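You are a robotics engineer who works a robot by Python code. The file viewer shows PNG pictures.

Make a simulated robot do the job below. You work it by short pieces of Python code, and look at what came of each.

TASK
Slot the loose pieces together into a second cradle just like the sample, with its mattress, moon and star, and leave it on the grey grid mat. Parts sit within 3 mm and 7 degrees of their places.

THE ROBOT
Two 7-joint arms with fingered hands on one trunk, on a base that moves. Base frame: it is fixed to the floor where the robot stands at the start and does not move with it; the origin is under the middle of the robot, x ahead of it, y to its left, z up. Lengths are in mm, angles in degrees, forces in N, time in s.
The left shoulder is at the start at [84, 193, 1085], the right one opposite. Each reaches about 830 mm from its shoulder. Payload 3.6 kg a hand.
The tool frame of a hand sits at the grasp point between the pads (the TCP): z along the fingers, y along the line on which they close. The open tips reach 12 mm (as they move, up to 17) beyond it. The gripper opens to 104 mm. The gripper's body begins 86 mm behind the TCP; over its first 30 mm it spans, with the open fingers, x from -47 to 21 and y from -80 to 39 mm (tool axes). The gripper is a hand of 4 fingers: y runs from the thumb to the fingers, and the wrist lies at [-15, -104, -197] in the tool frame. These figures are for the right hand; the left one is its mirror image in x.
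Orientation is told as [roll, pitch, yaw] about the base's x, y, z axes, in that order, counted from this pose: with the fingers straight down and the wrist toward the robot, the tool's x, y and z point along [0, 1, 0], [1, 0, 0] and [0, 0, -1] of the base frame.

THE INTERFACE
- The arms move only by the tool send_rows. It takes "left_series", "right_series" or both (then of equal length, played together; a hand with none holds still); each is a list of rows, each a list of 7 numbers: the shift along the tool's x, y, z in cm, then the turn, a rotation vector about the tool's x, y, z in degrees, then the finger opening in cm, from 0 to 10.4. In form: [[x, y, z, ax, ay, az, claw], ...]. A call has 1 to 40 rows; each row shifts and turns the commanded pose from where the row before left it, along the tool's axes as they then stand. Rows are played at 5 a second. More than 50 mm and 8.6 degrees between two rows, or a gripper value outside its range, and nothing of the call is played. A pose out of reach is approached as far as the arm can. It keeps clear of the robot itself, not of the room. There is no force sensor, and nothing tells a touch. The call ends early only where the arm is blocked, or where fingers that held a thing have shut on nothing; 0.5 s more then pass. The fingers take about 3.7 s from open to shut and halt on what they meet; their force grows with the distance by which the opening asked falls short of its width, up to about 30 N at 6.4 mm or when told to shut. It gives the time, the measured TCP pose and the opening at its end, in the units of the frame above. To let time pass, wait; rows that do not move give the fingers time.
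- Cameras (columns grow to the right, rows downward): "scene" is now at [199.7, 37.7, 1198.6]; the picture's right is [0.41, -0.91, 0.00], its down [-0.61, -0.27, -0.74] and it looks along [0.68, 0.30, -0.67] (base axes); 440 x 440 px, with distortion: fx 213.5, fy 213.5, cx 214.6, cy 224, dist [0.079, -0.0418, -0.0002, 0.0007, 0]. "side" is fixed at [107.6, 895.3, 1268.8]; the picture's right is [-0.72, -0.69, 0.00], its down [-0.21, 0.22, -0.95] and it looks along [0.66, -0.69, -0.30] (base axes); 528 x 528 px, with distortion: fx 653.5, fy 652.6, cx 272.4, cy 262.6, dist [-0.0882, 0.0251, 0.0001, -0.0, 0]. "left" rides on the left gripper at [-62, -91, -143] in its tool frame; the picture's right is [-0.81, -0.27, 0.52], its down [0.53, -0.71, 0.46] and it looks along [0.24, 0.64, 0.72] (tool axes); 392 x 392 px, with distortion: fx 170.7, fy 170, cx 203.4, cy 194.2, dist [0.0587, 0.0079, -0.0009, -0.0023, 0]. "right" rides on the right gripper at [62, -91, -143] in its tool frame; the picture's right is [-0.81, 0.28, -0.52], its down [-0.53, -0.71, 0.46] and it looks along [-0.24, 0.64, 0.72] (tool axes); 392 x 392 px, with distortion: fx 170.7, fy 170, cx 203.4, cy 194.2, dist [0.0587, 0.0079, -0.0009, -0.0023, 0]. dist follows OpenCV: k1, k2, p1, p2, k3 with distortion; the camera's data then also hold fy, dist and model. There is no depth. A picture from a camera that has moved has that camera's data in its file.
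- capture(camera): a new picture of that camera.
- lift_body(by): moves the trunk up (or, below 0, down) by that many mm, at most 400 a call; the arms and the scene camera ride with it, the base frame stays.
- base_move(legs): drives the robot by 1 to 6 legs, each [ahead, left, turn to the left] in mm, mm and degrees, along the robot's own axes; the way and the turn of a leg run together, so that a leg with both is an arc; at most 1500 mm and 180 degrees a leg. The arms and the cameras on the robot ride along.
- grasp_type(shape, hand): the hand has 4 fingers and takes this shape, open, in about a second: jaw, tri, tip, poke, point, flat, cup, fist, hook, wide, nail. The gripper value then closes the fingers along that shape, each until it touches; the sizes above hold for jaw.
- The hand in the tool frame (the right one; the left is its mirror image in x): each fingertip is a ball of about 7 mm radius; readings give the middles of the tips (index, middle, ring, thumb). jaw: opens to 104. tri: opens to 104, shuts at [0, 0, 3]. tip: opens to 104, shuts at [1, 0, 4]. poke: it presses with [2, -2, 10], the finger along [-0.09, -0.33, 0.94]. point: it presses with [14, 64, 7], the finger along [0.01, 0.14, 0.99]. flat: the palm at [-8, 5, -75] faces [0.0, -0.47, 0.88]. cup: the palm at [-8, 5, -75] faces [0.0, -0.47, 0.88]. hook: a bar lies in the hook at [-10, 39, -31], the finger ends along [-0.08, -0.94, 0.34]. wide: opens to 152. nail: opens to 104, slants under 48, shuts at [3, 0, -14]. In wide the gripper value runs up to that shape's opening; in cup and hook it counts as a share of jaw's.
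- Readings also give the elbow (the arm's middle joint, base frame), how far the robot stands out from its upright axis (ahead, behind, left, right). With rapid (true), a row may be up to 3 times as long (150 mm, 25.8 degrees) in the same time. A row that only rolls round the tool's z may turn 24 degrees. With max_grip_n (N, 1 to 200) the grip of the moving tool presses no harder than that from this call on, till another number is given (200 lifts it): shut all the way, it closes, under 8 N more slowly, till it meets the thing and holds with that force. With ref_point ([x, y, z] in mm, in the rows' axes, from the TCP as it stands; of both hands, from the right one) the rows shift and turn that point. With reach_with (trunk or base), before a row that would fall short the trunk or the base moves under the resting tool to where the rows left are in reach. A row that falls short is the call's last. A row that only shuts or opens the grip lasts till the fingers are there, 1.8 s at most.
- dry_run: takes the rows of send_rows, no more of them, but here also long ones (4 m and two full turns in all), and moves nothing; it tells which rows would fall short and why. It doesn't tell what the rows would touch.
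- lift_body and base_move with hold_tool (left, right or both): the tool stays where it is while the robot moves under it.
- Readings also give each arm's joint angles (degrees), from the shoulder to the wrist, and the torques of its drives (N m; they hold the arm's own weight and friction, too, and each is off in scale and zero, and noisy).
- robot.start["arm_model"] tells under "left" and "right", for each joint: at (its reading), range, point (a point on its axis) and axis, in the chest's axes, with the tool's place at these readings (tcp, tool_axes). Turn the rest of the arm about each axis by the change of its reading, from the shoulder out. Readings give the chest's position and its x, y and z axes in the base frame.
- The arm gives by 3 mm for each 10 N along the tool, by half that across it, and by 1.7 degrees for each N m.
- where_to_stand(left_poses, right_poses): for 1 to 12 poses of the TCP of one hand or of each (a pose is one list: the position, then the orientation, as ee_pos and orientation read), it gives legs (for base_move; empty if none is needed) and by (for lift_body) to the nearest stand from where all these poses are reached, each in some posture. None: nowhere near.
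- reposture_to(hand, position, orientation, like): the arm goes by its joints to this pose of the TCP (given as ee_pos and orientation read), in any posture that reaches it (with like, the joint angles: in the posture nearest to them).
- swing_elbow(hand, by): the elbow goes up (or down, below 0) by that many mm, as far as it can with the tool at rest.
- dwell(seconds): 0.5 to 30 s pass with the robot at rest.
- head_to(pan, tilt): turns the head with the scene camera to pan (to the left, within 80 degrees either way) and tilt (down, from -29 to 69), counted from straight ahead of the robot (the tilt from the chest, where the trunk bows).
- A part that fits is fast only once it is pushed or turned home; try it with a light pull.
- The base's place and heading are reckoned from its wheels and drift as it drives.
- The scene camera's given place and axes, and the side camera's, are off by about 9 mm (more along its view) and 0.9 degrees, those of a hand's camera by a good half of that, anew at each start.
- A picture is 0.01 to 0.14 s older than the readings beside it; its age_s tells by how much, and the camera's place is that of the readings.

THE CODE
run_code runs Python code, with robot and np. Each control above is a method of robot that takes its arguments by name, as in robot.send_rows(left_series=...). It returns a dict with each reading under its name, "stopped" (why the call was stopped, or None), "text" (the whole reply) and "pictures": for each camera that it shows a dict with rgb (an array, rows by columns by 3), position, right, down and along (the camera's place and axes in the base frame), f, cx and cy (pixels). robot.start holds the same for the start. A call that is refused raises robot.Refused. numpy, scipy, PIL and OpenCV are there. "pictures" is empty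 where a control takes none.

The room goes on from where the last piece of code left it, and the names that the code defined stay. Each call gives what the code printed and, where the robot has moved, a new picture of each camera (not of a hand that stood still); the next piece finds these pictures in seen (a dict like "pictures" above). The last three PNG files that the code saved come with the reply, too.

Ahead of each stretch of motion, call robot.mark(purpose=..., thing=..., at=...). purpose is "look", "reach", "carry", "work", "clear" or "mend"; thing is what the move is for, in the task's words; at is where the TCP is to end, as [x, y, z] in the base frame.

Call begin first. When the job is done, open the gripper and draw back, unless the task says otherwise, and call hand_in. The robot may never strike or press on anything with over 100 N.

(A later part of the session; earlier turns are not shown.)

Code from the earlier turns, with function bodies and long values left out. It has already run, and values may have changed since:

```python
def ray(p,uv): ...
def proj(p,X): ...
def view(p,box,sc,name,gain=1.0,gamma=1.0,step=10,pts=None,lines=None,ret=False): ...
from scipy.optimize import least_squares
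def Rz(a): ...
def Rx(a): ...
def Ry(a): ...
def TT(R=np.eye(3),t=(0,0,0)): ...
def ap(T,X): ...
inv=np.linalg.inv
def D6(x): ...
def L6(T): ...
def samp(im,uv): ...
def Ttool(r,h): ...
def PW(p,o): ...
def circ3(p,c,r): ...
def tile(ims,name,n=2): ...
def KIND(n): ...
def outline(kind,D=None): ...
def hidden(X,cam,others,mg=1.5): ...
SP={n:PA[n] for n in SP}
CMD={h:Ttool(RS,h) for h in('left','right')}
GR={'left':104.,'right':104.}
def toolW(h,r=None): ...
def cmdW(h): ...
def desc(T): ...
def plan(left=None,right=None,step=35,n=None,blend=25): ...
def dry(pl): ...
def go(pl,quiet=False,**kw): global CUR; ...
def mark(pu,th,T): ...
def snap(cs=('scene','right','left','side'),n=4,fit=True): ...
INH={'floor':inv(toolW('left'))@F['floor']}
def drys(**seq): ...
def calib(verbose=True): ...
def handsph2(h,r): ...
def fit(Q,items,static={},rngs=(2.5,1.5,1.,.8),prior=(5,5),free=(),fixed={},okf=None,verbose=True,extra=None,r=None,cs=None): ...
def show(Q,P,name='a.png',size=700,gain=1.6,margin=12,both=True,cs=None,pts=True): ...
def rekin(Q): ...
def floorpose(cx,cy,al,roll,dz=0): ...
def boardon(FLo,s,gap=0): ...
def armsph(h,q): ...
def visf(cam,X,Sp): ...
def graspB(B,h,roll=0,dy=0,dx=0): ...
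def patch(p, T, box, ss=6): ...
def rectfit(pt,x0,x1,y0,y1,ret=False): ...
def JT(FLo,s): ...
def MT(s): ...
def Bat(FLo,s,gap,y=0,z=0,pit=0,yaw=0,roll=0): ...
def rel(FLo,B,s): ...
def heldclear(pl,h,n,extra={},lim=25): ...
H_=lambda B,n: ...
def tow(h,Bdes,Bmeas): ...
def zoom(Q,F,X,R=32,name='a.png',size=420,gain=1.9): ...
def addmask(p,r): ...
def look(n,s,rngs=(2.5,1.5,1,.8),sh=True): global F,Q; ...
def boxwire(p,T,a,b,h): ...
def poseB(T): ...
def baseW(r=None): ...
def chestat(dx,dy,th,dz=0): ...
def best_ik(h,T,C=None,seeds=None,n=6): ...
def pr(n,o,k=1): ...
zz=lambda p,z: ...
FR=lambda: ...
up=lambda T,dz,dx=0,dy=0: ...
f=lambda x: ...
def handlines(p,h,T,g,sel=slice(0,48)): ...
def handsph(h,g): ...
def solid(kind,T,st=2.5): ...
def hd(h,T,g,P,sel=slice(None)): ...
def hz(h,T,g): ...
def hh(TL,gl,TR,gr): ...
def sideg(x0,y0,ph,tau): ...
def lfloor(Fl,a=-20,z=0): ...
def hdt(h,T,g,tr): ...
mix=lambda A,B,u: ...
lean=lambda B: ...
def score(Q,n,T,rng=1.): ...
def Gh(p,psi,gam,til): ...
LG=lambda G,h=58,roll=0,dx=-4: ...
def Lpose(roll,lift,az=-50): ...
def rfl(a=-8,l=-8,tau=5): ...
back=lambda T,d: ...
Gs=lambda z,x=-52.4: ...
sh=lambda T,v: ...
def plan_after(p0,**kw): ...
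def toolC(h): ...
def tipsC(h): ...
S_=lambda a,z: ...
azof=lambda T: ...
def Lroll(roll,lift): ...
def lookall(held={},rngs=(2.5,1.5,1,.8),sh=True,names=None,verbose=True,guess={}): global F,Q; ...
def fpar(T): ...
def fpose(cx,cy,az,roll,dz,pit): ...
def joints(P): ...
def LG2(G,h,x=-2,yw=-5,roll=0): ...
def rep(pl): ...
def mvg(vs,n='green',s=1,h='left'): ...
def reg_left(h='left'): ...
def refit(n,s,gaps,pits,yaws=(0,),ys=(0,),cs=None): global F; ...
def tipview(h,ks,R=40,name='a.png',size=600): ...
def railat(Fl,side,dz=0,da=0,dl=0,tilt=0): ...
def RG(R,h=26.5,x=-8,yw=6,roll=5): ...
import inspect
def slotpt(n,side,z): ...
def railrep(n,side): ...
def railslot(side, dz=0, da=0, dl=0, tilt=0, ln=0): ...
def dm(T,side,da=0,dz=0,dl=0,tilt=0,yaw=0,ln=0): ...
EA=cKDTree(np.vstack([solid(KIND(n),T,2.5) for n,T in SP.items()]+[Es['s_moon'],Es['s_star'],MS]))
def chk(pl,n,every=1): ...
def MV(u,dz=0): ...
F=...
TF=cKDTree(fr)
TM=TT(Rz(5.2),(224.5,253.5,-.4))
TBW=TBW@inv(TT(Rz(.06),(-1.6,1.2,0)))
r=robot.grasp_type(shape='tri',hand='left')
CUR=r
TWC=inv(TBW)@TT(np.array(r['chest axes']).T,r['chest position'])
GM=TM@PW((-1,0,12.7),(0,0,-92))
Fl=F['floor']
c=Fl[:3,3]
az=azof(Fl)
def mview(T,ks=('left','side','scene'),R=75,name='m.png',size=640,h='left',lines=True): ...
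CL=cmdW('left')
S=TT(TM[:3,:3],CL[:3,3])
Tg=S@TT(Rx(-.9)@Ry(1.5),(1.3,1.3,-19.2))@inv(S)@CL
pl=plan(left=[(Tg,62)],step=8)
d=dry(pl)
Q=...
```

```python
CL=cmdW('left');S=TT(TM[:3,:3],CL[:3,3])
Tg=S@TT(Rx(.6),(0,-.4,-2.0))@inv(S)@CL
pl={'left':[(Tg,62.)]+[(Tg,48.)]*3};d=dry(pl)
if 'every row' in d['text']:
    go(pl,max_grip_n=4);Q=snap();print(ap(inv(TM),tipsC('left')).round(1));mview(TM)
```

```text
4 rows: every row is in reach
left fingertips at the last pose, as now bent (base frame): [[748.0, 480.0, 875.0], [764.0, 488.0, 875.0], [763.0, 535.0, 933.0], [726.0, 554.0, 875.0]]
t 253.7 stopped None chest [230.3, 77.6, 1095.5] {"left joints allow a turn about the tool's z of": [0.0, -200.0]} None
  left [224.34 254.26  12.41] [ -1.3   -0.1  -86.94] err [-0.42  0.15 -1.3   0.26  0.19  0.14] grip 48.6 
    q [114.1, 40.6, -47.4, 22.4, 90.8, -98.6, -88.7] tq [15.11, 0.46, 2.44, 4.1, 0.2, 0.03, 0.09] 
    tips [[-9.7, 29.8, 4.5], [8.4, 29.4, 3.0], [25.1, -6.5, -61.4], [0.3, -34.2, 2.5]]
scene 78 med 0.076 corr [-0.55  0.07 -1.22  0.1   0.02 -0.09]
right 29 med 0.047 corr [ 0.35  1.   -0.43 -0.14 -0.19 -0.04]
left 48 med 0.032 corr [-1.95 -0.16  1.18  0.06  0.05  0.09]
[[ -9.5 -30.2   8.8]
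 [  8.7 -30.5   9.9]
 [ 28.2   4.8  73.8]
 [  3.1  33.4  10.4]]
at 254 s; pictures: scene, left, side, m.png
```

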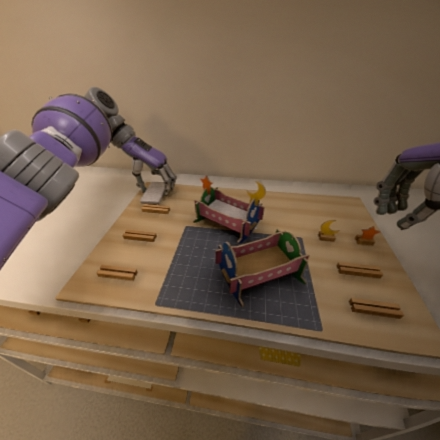

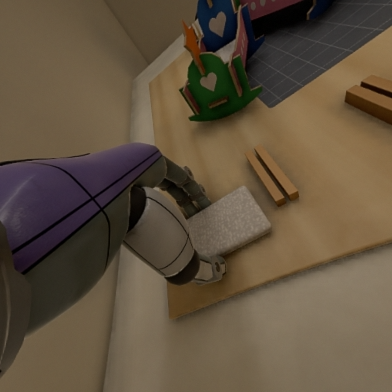

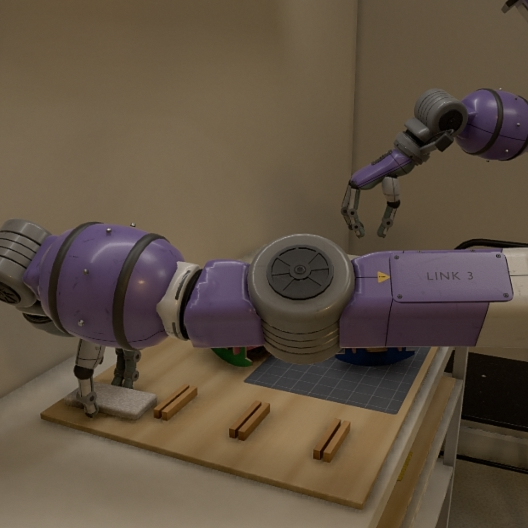

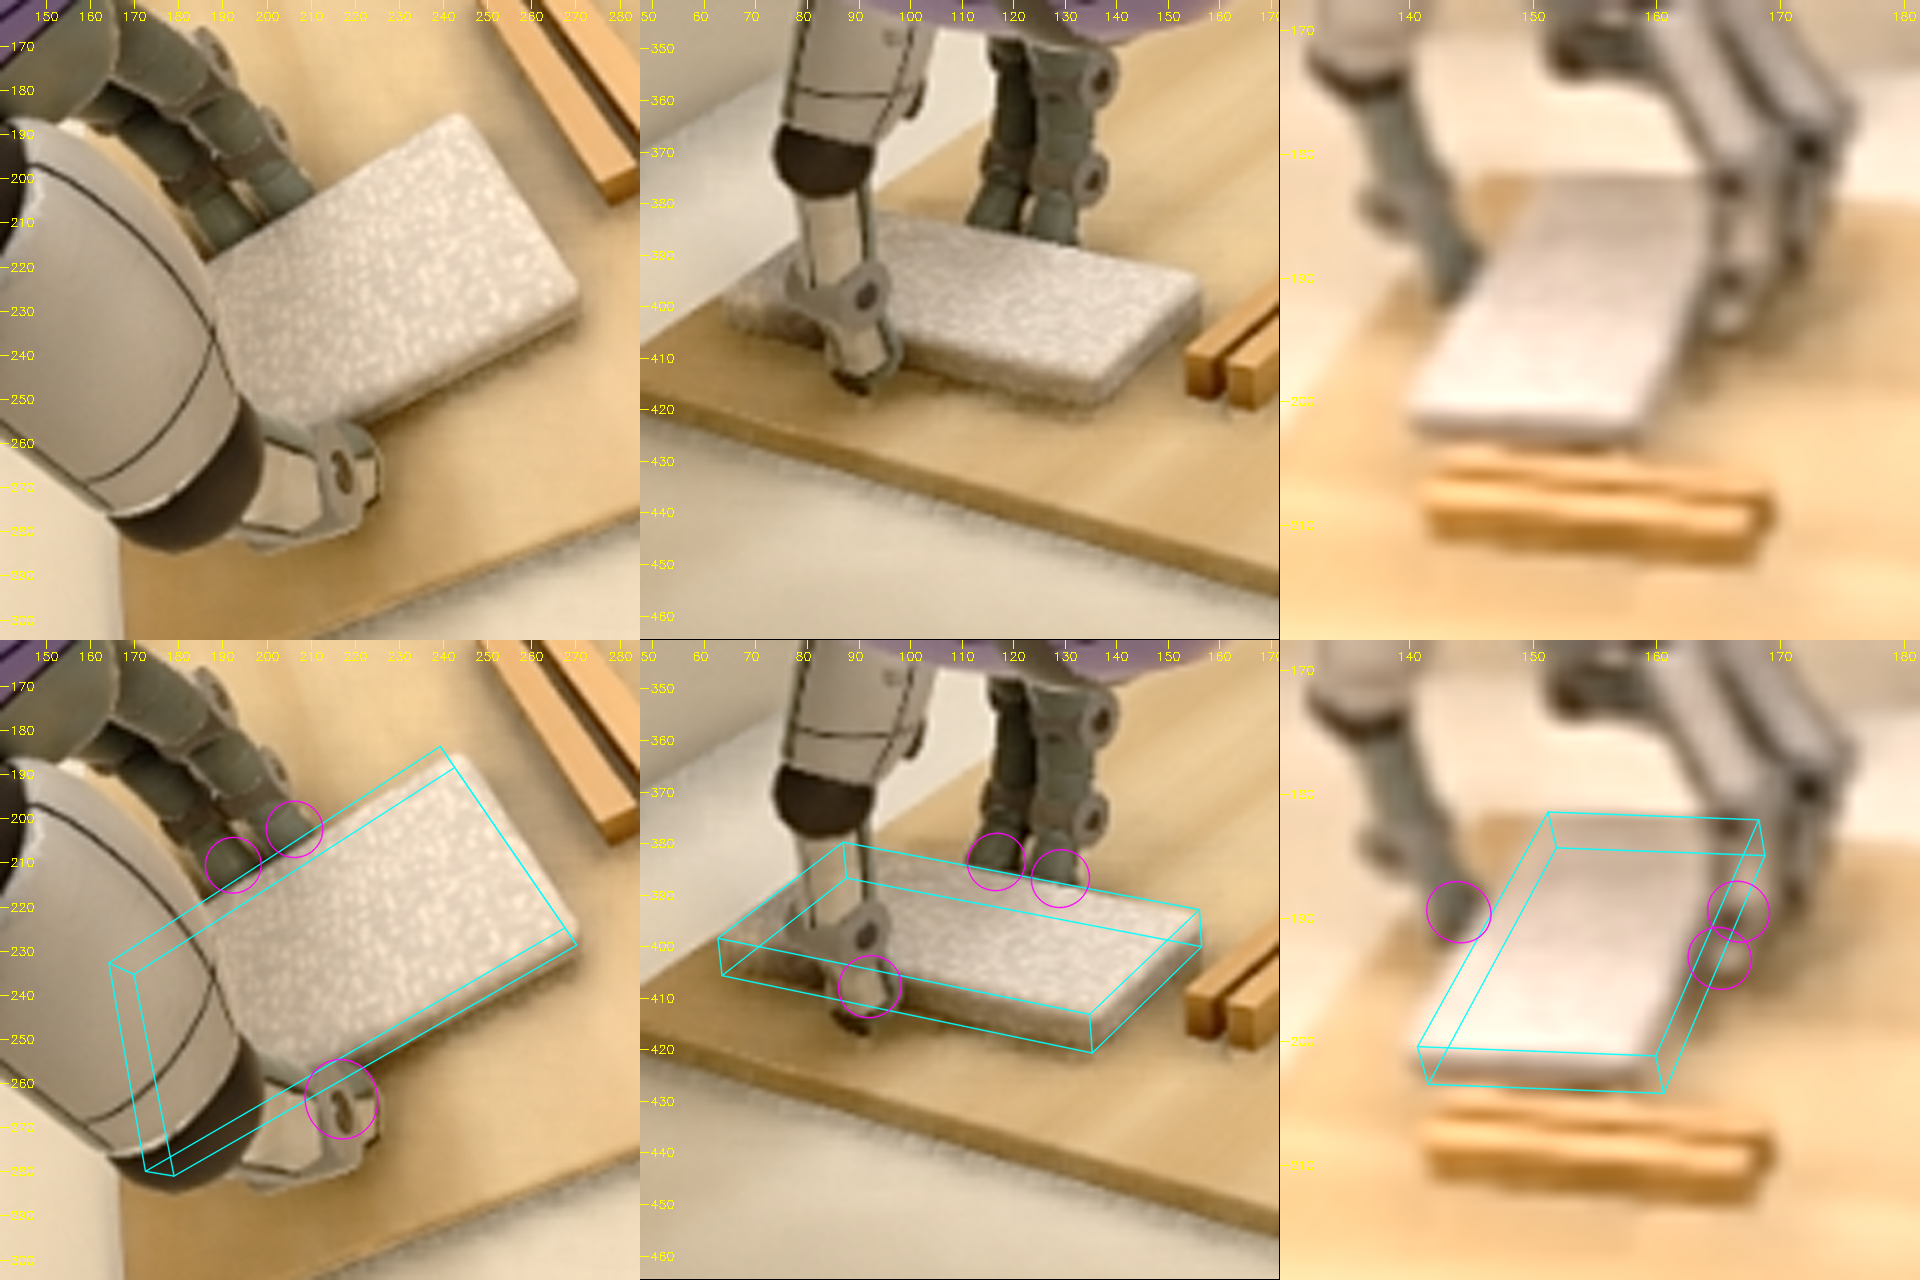

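```python
QM0=Q;INH['matt']=inv(toolC('left'))@TM@TT(t=(-.5,1.2,0))
Fl=F['floor'];MD=TT(Rz(azof(Fl)),(Fl[0,3],Fl[1,3],28.2))
mark('carry','mattress',H_(up(MD,29),'matt'))
CL=cmdW('left');pl=plan(left=[(up(CL,8),None),(up(CL,22,-5,-1),None)],step=7,blend=6);d=dry(pl)
if 'every row' in d['text']:
    go(pl);Q=snap();M=toolC('left')@INH['matt'];mview(M)
```

```text
6 rows: every row is in reach
left fingertips at the last pose, as now bent (base frame): [[740.0, 485.0, 897.0], [757.0, 492.0, 898.0], [759.0, 532.0, 962.0], [724.0, 548.0, 898.0]]
t 255.4 stopped None chest [230.7, 77.7, 1095.5] {"left joints allow a turn about the tool's z of": [0.0, -200.0]} None
  left [219.56 252.13  32.11] [ -1.5   -0.2  -86.84] err [-0.2   1.28  1.    0.15 -0.01  0.04] grip 48.3 
    q [113.2, 43.4, -46.0, 29.9, 91.6, -100.2, -83.4] tq [18.4, 0.47, 3.92, 4.27, 0.48, 0.0, 0.07] 
    tips [[-9.7, 29.8, 4.5], [8.8, 30.2, 3.0], [24.6, -6.2, -60.4], [0.3, -34.2, 2.5]]
scene 78 med 0.084 corr [-0.5   0.16 -1.24  0.11  0.   -0.08]
right 29 med 0.05 corr [ 0.23  0.95 -0.47 -0.15 -0.18 -0.04]
left 55 med 0.044 corr [-1.61 -0.87  0.7  -0.03  0.08  0.07]
at 255 s; pictures: scene, left, side, m.png
```

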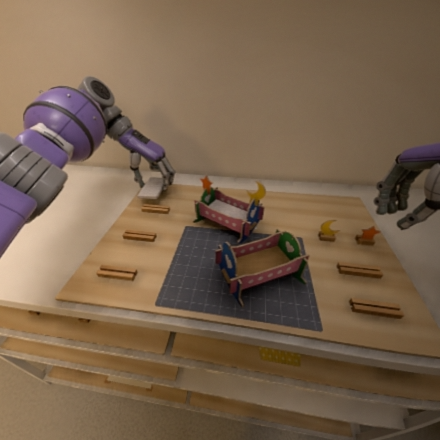

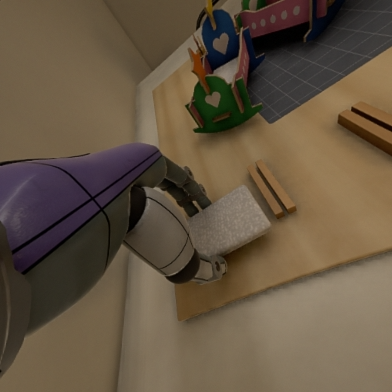

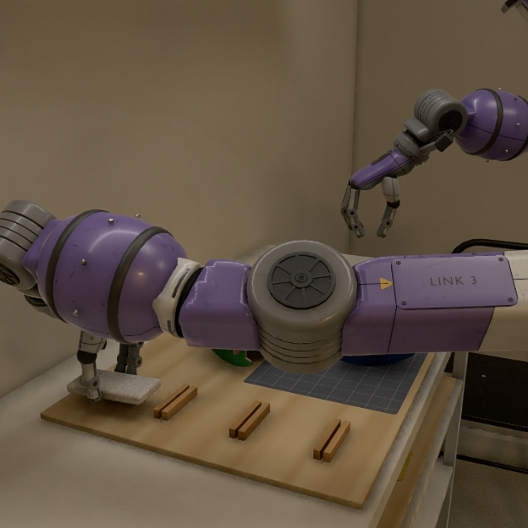

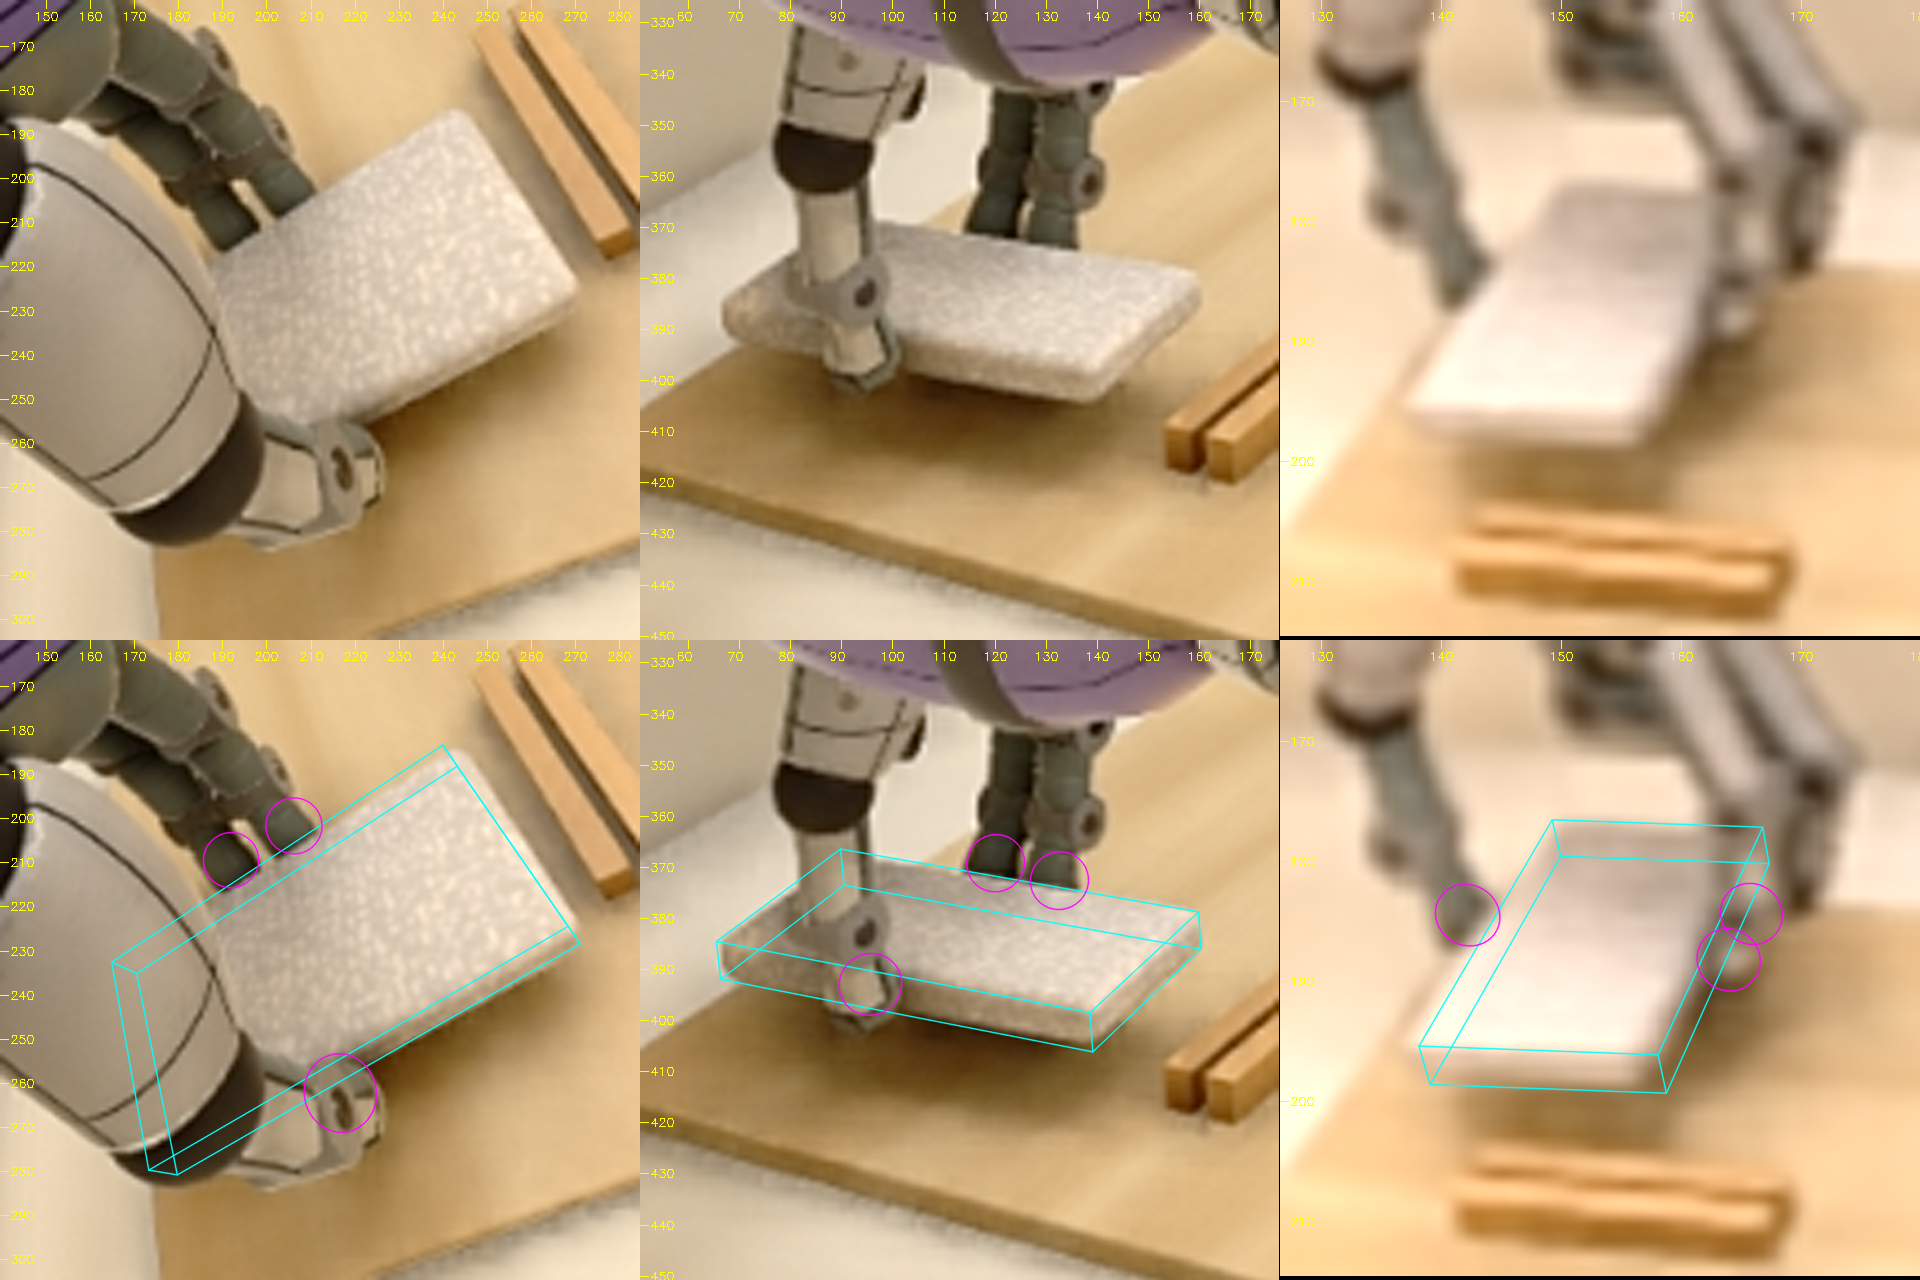

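```python
from scipy.spatial import ConvexHull
MDIM=np.array([50,26,10,2.5])
def msup(p,T,u,n,dim):
    # support point of the rounded box for the image line through u with normal n
    a,b,h,r=dim;t=np.c_[-n[:,1],n[:,0]];N=np.cross(ray(p,u-t),ray(p,u+t));N/=np.linalg.norm(N,axis=1)[:,None];N*=np.sign(((ray(p,u+n)-ray(p,u))*N).sum(1))[:,None]
    Nl=N@T[:3,:3];X=ap(T,np.sign(Nl)*[a-r,b-r,h/2-r]+[0,0,h/2]+r*Nl);return ((X-p['position'])*N).sum(1)
def medges(p,T,dim):
    a,b,h,r=dim;c=ap(inv(T),p['position']);H=np.array([a-r,b-r,h/2-r]);o=[]
    for ax in range(2):
        for s1 in(-1,1):
            for s2 in(-1,1):
                e=np.eye(3)[ax];q=np.array([s1,s1,s2])*H*(1-e)+[0,0,h/2];N=np.cross(e,q-c);N/=np.linalg.norm(N);N*=np.sign(N[1-ax]*s1)
                if N[2]*s2<0: continue
                for v in np.arange(-H[ax]+3,H[ax]-2,4.): o.append(np.r_[ax,s1,s2,v,N])
    return np.array(o)
def mpts(E,dim):
    a,b,h,r=dim;H=np.array([a-r,b-r,h/2-r]);e=np.eye(3)[E[:,0].astype(int)]
    return np.c_[E[:,1],E[:,1],E[:,2]]*H*(1-e)+[0,0,h/2]+e*E[:,3:4]+r*E[:,4:7],e
def mmeas(p,T,dim,rng,oth):
    E=medges(p,T,dim);X,e=mpts(E,dim);XW=ap(T,X);u=proj(p,XW);t=proj(p,ap(T,X+e*1.5))-u;L=np.linalg.norm(t,axis=1);t/=L[:,None];n=np.c_[-t[:,1],t[:,0]];n*=np.sign(((proj(p,ap(T,X+E[:,4:7]))-u)*n).sum(1))[:,None]
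    im=np.log(p['rgb'].astype(np.float32)+12);o=[];s=np.arange(-rng-.5,rng+.51,.1);Hh=im.shape[0]
    for i in range(len(E)):
        if u[i].min()<6 or u[i].max()>Hh-7 or p['Z'][int(round(u[i,1])),int(round(u[i,0]))]<np.linalg.norm(XW[i]-p['position'])+15: continue
        if any(hidden(XW[i]+T[:3,:3]@E[i,4:7]*k,p['position'],oth) for k in(-2,2)): continue
        g=u[i]+s[:,None,None]*n[i]+np.linspace(-1,1,5)[None,:,None]*t[i]*L[i];v=samp(im,g).mean(1);d=v[:-10]-v[10:];w=.5*d[:,2]+1.5*(d[:,2]-d[:,0])*(1 if v[-1,0]-v[-1,2]>v[0,0]-v[0,2] else 0)
        j=w.argmax()
        if 0<j<len(w)-1 and w[j]>.09: k=w>.6*w[j];o.append(np.r_[E[i],u[i]+n[i]*(s[5:-5][k]@(w[k]-.6*w[j]))/(w[k]-.6*w[j]).sum(),n[i]])
    return np.array(o).reshape(-1,11)
def mfit(Q,T0,ks=('left','side','scene','right'),rngs=(3,2,1.2),free=False,prior=(4,4,4,5,5,5),oth=None,name='m.png',size=600,R=75):
    T=T0;dim=MDIM.copy();oth=[(KIND(n),X) for n,X in {**F,**SP}.items()] if oth is None else oth
    for k in ks: addmask(Q[k],CUR)
    for rng in rngs:
        Es={k:mmeas(Q[k],T,dim,rng*(.6 if k=='scene' else 1),oth) for k in ks};Es={k:E for k,E in Es.items() if len(E)}
        def f(x):
            d=MDIM+np.r_[x[6:9],0]*free;return np.concatenate([((proj(Q[k],ap(T0@D6(x[:6]),mpts(E,d)[0]))-E[:,7:9])*E[:,9:11]).sum(1)/.25 for k,E in Es.items()]+[x[:6]/prior,x[6:]/[1,1,.3]])
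        s=least_squares(f,np.zeros(9),loss='soft_l1');T=T0@D6(s.x[:6]);dim=MDIM+np.r_[s.x[6:9],0]*free
    print('chg',s.x[:6].round(2),'sd',np.sqrt(np.diag(inv(s.jac.T@s.jac)))[:6].round(2),dim.round(2),{k:len(E) for k,E in Es.items()},np.median(np.abs(s.fun)).round(2))
    A=[]
    for k in ks:
        p=Q[k];X=T[:3,3];c=proj(p,X)[0];rad=R*p['f']/np.linalg.norm(X-p['position'])*(1+((c-p['cx'])**2).sum()/p['f']**2*.6)
        if c.min()<0 or c.max()>p['rgb'].shape[0]: continue
        E=medges(p,T,dim);U=proj(p,ap(T,mpts(E,dim)[0]));ln=[(U[(E[:,:3]==q).all(1)],(255,0,255)) for q in np.unique(E[:,:3],axis=0)]
        im=view(p,(c[0]-rad,c[1]-rad,c[0]+rad,c[1]+rad),size/2/rad,'',1.5,.85,lines=ln,pts=Es[k][:,7:9] if k in Es else None,ret=True)[:size,:size];o=np.zeros((size,size,3),np.uint8);o[:im.shape[0],:im.shape[1]]=im;A.append(o)
    tile(A,name,2);return T
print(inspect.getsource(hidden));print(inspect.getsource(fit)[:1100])
```

```text
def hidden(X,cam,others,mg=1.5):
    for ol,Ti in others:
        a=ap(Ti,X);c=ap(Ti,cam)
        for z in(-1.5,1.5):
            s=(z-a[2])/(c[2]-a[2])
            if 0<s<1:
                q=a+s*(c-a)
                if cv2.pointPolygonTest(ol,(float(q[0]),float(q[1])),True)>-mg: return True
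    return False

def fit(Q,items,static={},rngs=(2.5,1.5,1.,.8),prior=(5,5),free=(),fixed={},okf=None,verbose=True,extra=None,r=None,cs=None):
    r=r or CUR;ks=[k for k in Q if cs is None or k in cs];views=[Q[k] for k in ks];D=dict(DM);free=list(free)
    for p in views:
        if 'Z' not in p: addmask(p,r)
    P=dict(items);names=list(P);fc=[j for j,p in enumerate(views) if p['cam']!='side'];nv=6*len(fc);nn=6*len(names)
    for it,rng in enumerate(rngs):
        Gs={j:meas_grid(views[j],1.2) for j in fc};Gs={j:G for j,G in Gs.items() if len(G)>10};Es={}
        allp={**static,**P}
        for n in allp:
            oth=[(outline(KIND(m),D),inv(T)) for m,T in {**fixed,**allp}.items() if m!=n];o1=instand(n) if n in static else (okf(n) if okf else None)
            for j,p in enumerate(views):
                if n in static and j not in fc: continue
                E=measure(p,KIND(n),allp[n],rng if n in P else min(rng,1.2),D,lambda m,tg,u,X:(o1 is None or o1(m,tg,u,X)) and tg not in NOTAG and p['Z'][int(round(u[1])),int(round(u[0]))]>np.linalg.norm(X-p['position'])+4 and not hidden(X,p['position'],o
at 255 s; pictures: none, as the robot has not moved
```

```python
OTH=lambda:[(outline(KIND(n)),inv(X)) for n,X in {**F,**SP}.items()]
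M=mfit(Q,M,ks=('left','side','scene','right'),free=True,oth=OTH());print(L6(inv(TM)@M).round(2));INH['matt']=inv(toolC('left'))@M
print(ap(inv(M),tipsC('left')).round(1))
MC=np.array([(x,y,z) for x in np.linspace(-50,50,21) for y in np.linspace(-26,26,11) for z in(0,10)])
mp=lambda x,y,z,a:TT(Rz(a),(x,y,z))
azc=azof(F['floor'])
wp=[(mp(170,238,60,0),1),(mp(55,185,100,-22),1),(mp(5,70,122,-45),1),(up(MD,94,3,8)@TT(Rz(2)),1),(up(MD,80),2)]
pl=plan(left=[(tow('left',X,M),None,s) for X,s in wp],step=30,blend=30);d=dry(pl)
for T,g in pl['left']:
    T=toolC('left')@inv(cmdW('left'))@T;X=T@INH['matt'];c=ap(X,MC);print(X[:3,3].round(0),round(azof(X)),'m-frame',TF.query(c)[0].min().round(0),'m-samp',EA.query(c)[0].min().round(0),'hand',hdt('left',T,52,TF),hdt('left',T,52,EA),hh(T,52,toolC('right'),20)[0])
T=H_(up(MD,29),'matt');print(desc(T),hdt('left',T,52,TF),hdt('left',T,66,EA),hh(T,66,toolC('right'),20))
drys(left=[tow('left',X,M) for X,s in wp]+[tow('left',up(MD,29),M)])
```

```text
chg [-1.8   1.11  0.53  0.13  2.38 -2.13] sd [0.88 0.16 0.15 0.25 0.2  0.22] [51.14 26.19 10.27  2.5 ] {'left': 31, 'side': 32, 'scene': 28, 'right': 10} 0.5
[-8.03  0.78 20.62  0.11  2.59 -1.99]
[[ -6.3 -32.7   8.1]
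 [ 12.2 -33.2   9.9]
 [ 26.9   3.4  73.5]
 [  3.8  31.2  10. ]]
19 rows: every row is in reach
left fingertips at the last pose, as now bent (base frame): [[591.0, 147.0, 985.0], [604.0, 135.0, 986.0], [640.0, 153.0, 1050.0], [640.0, 189.0, 986.0]]
[212. 252.  24.] 3 m-frame 238.0 m-samp 116.0 hand 250.1 98.6 423.3
[200. 248.  34.] 2 m-frame 228.0 m-samp 109.0 hand 239.9 88.4 414.0
[181. 242.  50.] 1 m-frame 214.0 m-samp 102.0 hand 224.3 75.8 399.8
[159. 233.  63.] -2 m-frame 198.0 m-samp 94.0 hand 204.4 66.9 384.2
[135. 222.  72.] -7 m-frame 183.0 m-samp 83.0 hand 182.3 55.7 368.9
[111. 211.  81.] -11 m-frame 170.0 m-samp 69.0 hand 159.5 50.6 351.6
[ 87. 199.  89.] -16 m-frame 157.0 m-samp 54.0 hand 138.5 53.6 334.6
[ 65. 186.  97.] -21 m-frame 142.0 m-samp 51.0 hand 120.2 57.6 318.2
[ 49. 166. 103.] -26 m-frame 121.0 m-samp 52.0 hand 102.1 66.5 297.8
[ 37. 141. 108.] -31 m-frame 97.0 m-samp 55.0 hand 83.0 80.7 273.5
[ 27. 116. 113.] -36 m-frame 76.0 m-samp 58.0 hand 61.3 84.1 250.2
[ 16.  90. 117.] -41 m-frame 56.0 m-samp 69.0 hand 44.5 82.7 228.5
[  7.  64. 120.] -46 m-frame 38.0 m-samp 61.0 hand 30.6 82.1 206.3
[  2.  37. 121.] -50 m-frame 26.0 m-samp 47.0 hand 24.1 82.1 178.9
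[ -2.   9. 121.] -54 m-frame 22.0 m-samp 43.0 hand 32.6 66.4 151.6
[ -6. -17. 120.] -57 m-frame 20.0 m-samp 45.0 hand 47.3 60.0 127.8
[ -8. -30. 114.] -60 m-frame 16.0 m-samp 53.0 hand 51.6 58.4 116.6
[-10. -36. 109.] -61 m-frame 14.0 m-samp 58.0 hand 47.7 56.8 113.9
[-10. -37. 107.] -61 m-frame 14.0 m-samp 59.0 hand 46.3 56.4 113.7
[-13.29 -40.51  69.84] [   1.09   -0.18 -150.94] 2.5 31.9 (131.8, (49, 9))
    every row is in reach
at 255 s; pictures: scene, side, m.png
```

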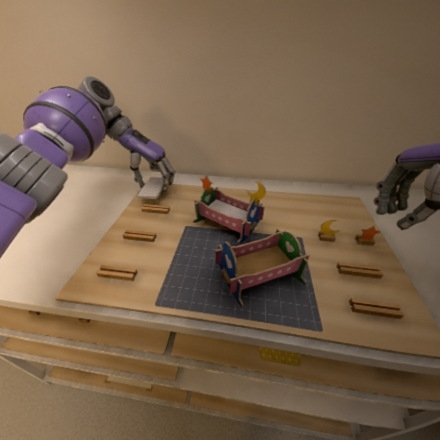

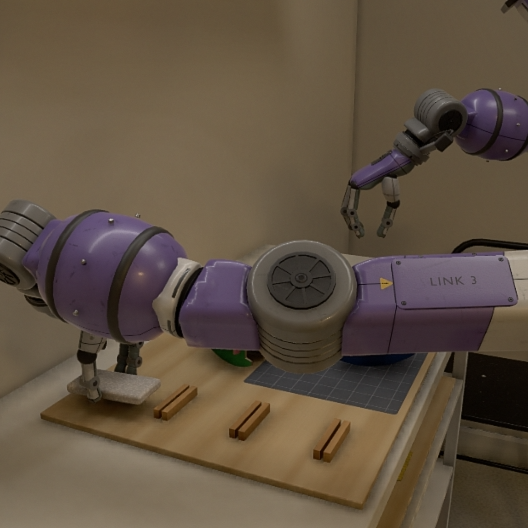

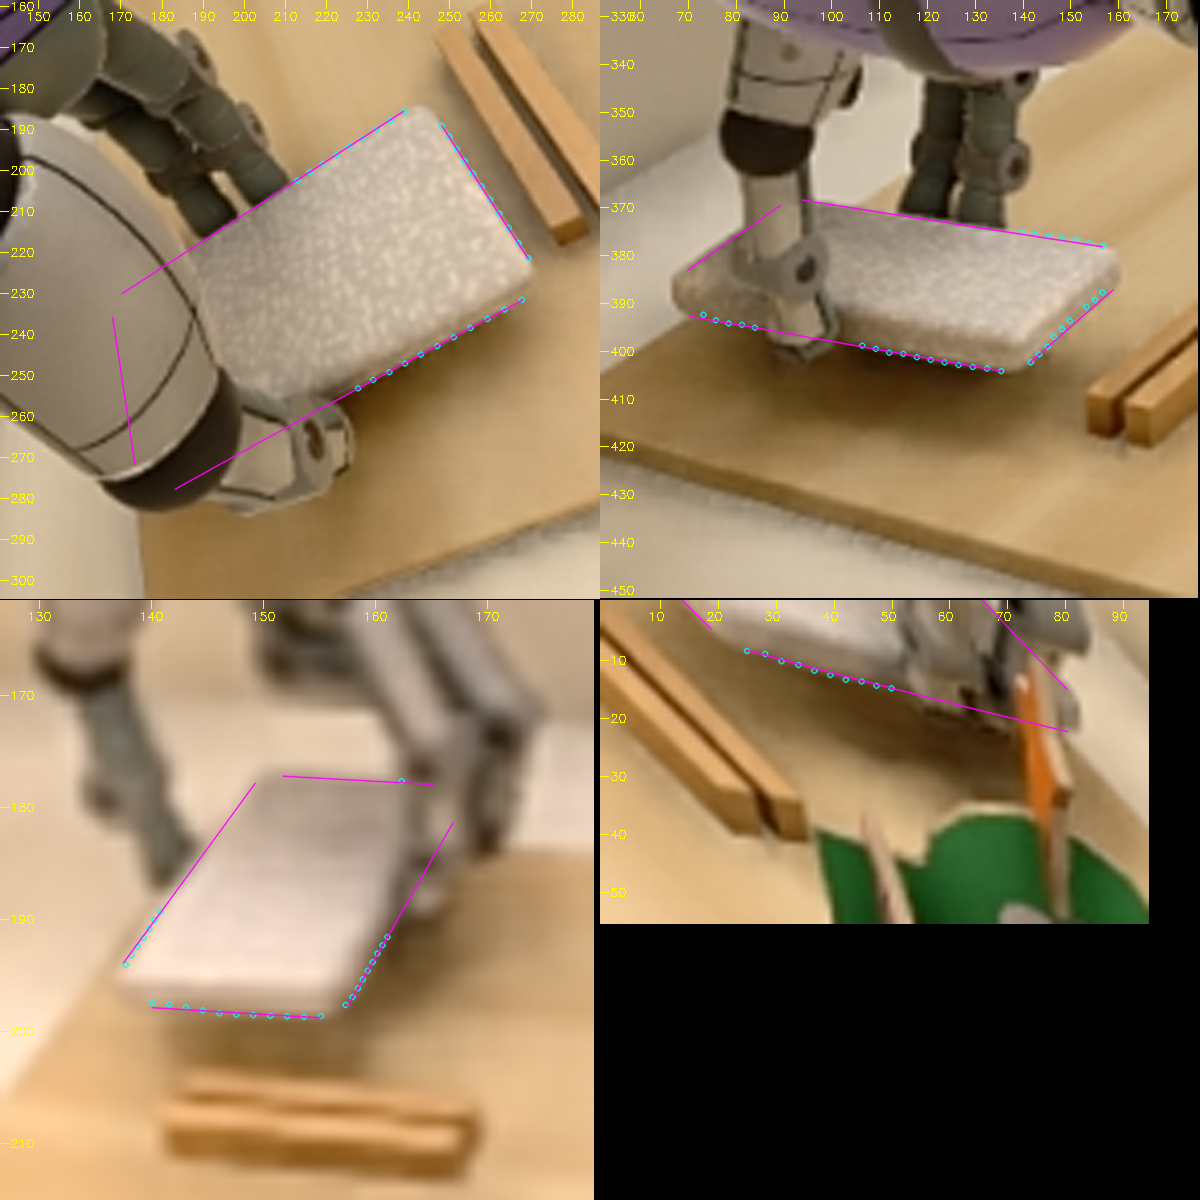

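```python
Q1=Q;M1=M;CUR=robot.dwell(seconds=2);Q=snap();print(CUR['left_grip_width'],CUR['left_fingertips'])
MDIM=np.array([50.5,26.1,10.1,2.5])
Ma=mfit(Q1,M1,oth=OTH());Mb=mfit(Q,M1,oth=OTH());print(L6(inv(Ma)@Mb).round(2))
ims=[]
for k,box in(('left',(170,170,290,290)),('side',(55,330,175,450))):
    df=np.clip(128+4*(Q[k]['rgb'].astype(float)*Q1[k]['rgb'].mean()/Q[k]['rgb'].mean()-Q1[k]['rgb']),0,255);ims.append(view(df,box,6,'',ret=True))
tile(ims,'b.png')
```

```text
scene 78 med 0.076 corr [-0.54  0.04 -1.25  0.1   0.02 -0.08]
right 29 med 0.048 corr [ 0.32  0.97 -0.46 -0.15 -0.18 -0.04]
left 55 med 0.04 corr [-1.6  -0.9   0.92 -0.01  0.1   0.07]
48.1 [[-9.7, 29.8, 4.5], [8.8, 30.2, 3.0], [24.5, -6.2, -61.9], [0.3, -34.2, 2.5]]
chg [-0.63  0.05  0.07 -0.27  0.    0.09] sd [0.08 0.14 0.14 0.21 0.21 0.22] [50.5 26.1 10.1  2.5] {'left': 32, 'side': 33, 'scene': 27, 'right': 9} 0.46
chg [-0.61  0.02  0.18 -0.29 -1.35  0.76] sd [0.07 0.13 0.12 0.2  0.19 0.21] [50.5 26.1 10.1  2.5] {'left': 31, 'side': 34, 'scene': 27, 'right': 10} 0.37
[ 0.02 -0.03  0.11 -0.02 -1.36  0.66]
at 257 s; pictures: scene, side, m.png, b.png
```

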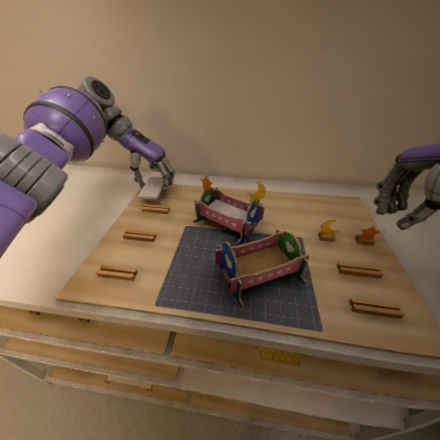

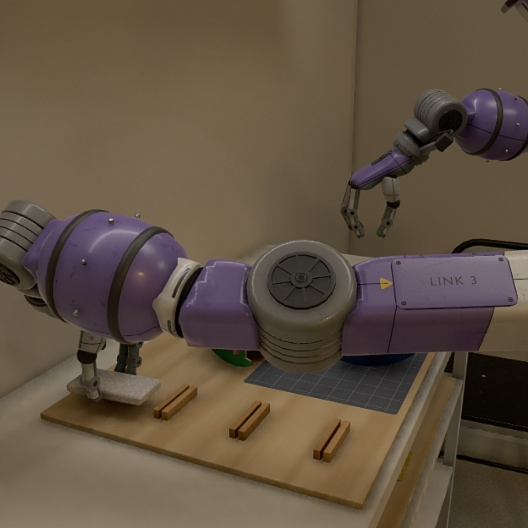

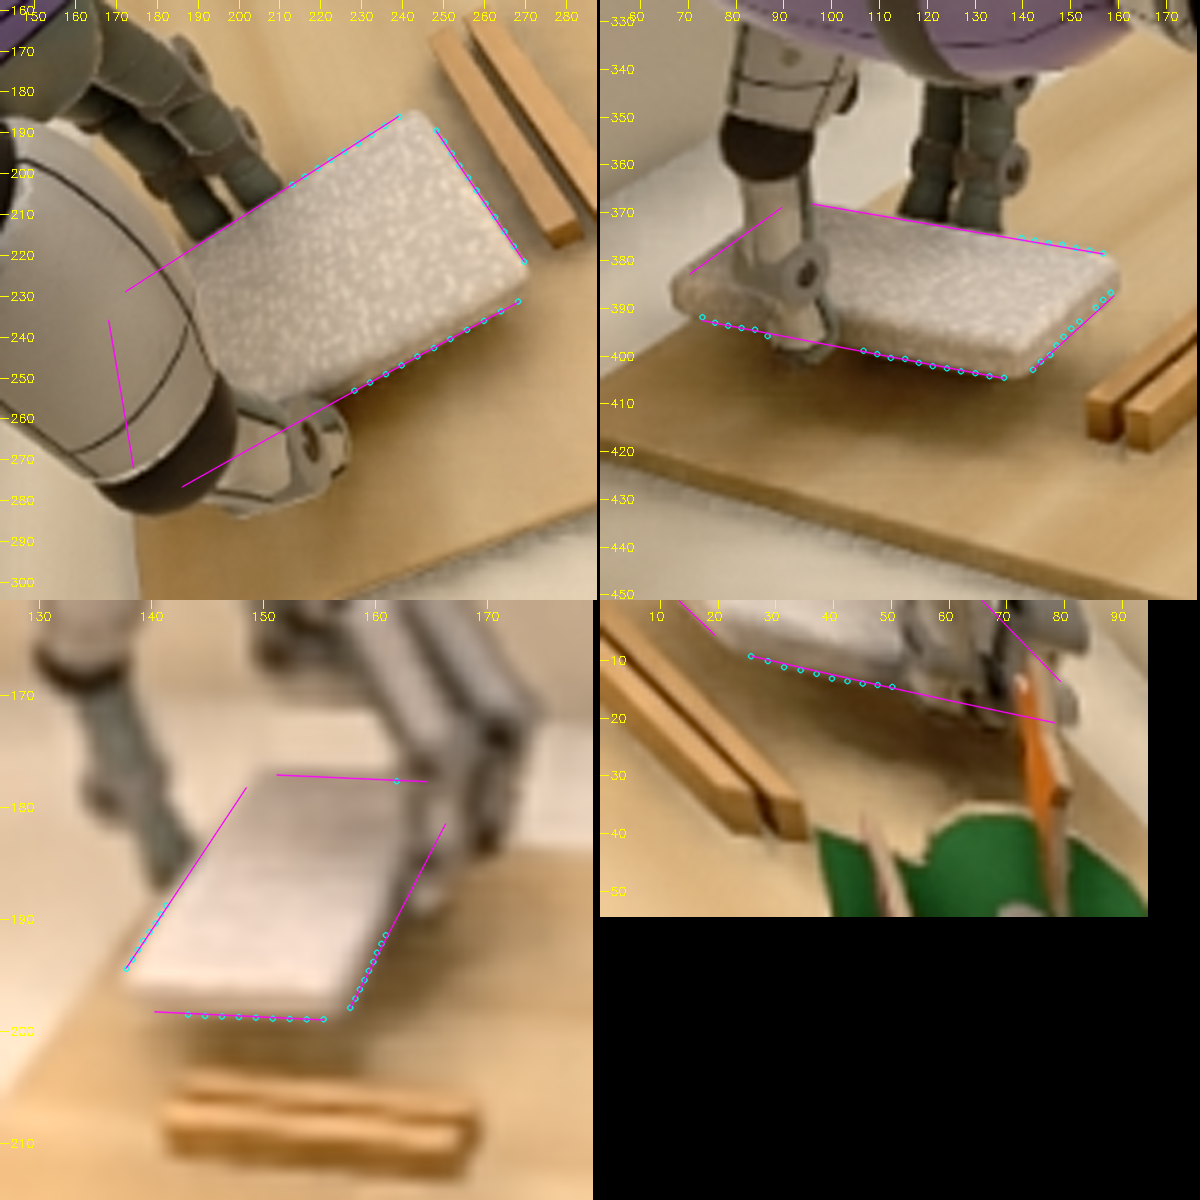

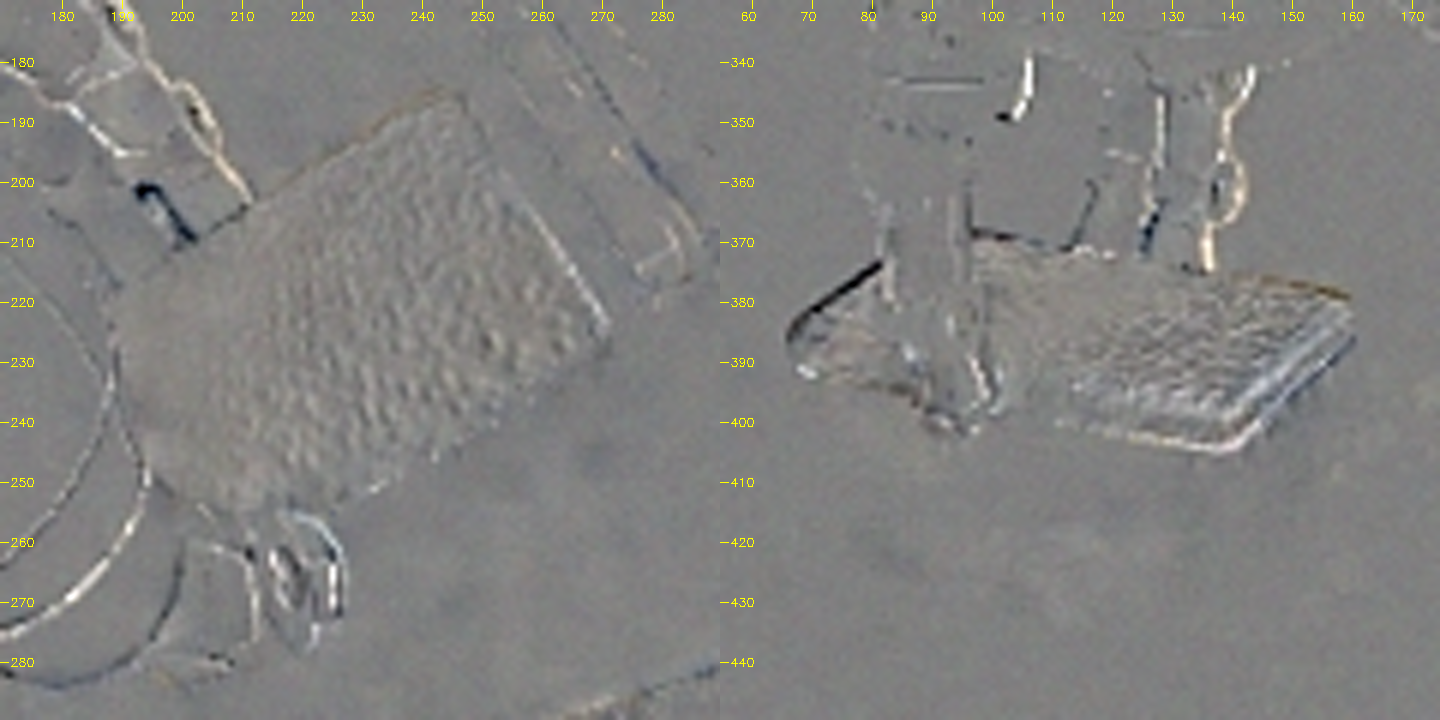

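```python
M=Mb;INH['matt']=inv(toolC('left'))@M
def towk(X): return X@inv(INH['matt'])
wp=[(mp(170,238,60,0),1),(mp(55,185,100,-22),1),(mp(8,70,122,-45),1),(up(MD,95,2,5)@TT(Rz(1)),1),(up(MD,78),2.2),(up(MD,46),2.2)]
pl=plan(left=[(towk(X),None,s) for X,s in wp],step=30,blend=26);d=dry(pl)
cl=[(TF.query(ap(T@INH['matt'],MC))[0].min().round(0),hdt('left',T,52,TF)) for T,g in pl['left']];print(cl)
if 'every row' in d['text'] and min(min(c) for c in cl)>7:
    go(pl);Q=snap();M=mfit(Q,toolC('left')@INH['matt'],oth=OTH(),rngs=(4,2.5,1.5,1.2));print(L6(inv(MD)@M).round(2));print(ap(inv(M),tipsC('left')).round(1))
```

```text
21 rows: every row is in reach
left fingertips at the last pose, as now bent (base frame): [[590.0, 144.0, 950.0], [603.0, 132.0, 950.0], [639.0, 147.0, 1015.0], [640.0, 186.0, 951.0]]
[(np.float64(239.0), 250.9), (np.float64(228.0), 240.0), (np.float64(213.0), 223.0), (np.float64(196.0), 201.2), (np.float64(180.0), 177.8), (np.float64(167.0), 154.0), (np.float64(154.0), 132.9), (np.float64(136.0), 114.5), (np.float64(112.0), 94.1), (np.float64(88.0), 73.3), (np.float64(69.0), 52.7), (np.float64(47.0), 37.4), (np.float64(32.0), 25.7), (np.float64(24.0), 27.9), (np.float64(23.0), 42.9), (np.float64(20.0), 54.9), (np.float64(12.0), 47.2), (np.float64(10.0), 38.0), (np.float64(10.0), 27.9), (np.float64(10.0), 21.3), (np.float64(10.0), 19.1)]
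t 261.9 stopped None chest [230.7, 77.7, 1095.8] {"left joints allow a turn about the tool's z of": [100.0, -260.0]} None
  left [-13.07 -43.71  86.61] [  -0.3    -0.1  -151.64] err [ 2.04  0.88 -0.24 -0.19 -0.02 -0.07] grip 48.1 
    q [113.4, 29.4, -62.4, 88.6, 117.4, -102.4, -69.1] tq [17.26, -0.48, 7.39, 2.25, 0.39, 0.27, 0.07] 
    tips [[-9.7, 29.8, 4.5], [7.8, 29.7, 4.0], [25.1, -7.7, -56.9], [0.3, -34.2, 2.5]]
scene 76 med 0.079 corr [-0.51  0.03 -1.26  0.09  0.01 -0.08]
right 19 med 0.063 corr [ 0.03  1.31 -0.55 -0.12 -0.12  0.03]
left 34 med 0.061 corr [ 0.26 -0.16  0.35 -0.   -0.07 -0.1 ]
chg [-0.91  2.46 -0.49  2.08  0.52 -0.61] sd [0.08 0.08 0.11 0.32 0.21 0.13] [50.5 26.1 10.1  2.5] {'left': 40, 'side': 2, 'scene': 23, 'right': 20} 1.04
[ 0.99  1.18 45.47  1.83  0.56 -0.44]
[[ -4.7 -35.2   9.4]
 [ 12.8 -35.2  10. ]
 [ 30.    4.2  69.6]
 [  5.6  28.7   9.2]]
at 262 s; pictures: scene, left, side, m.png
```

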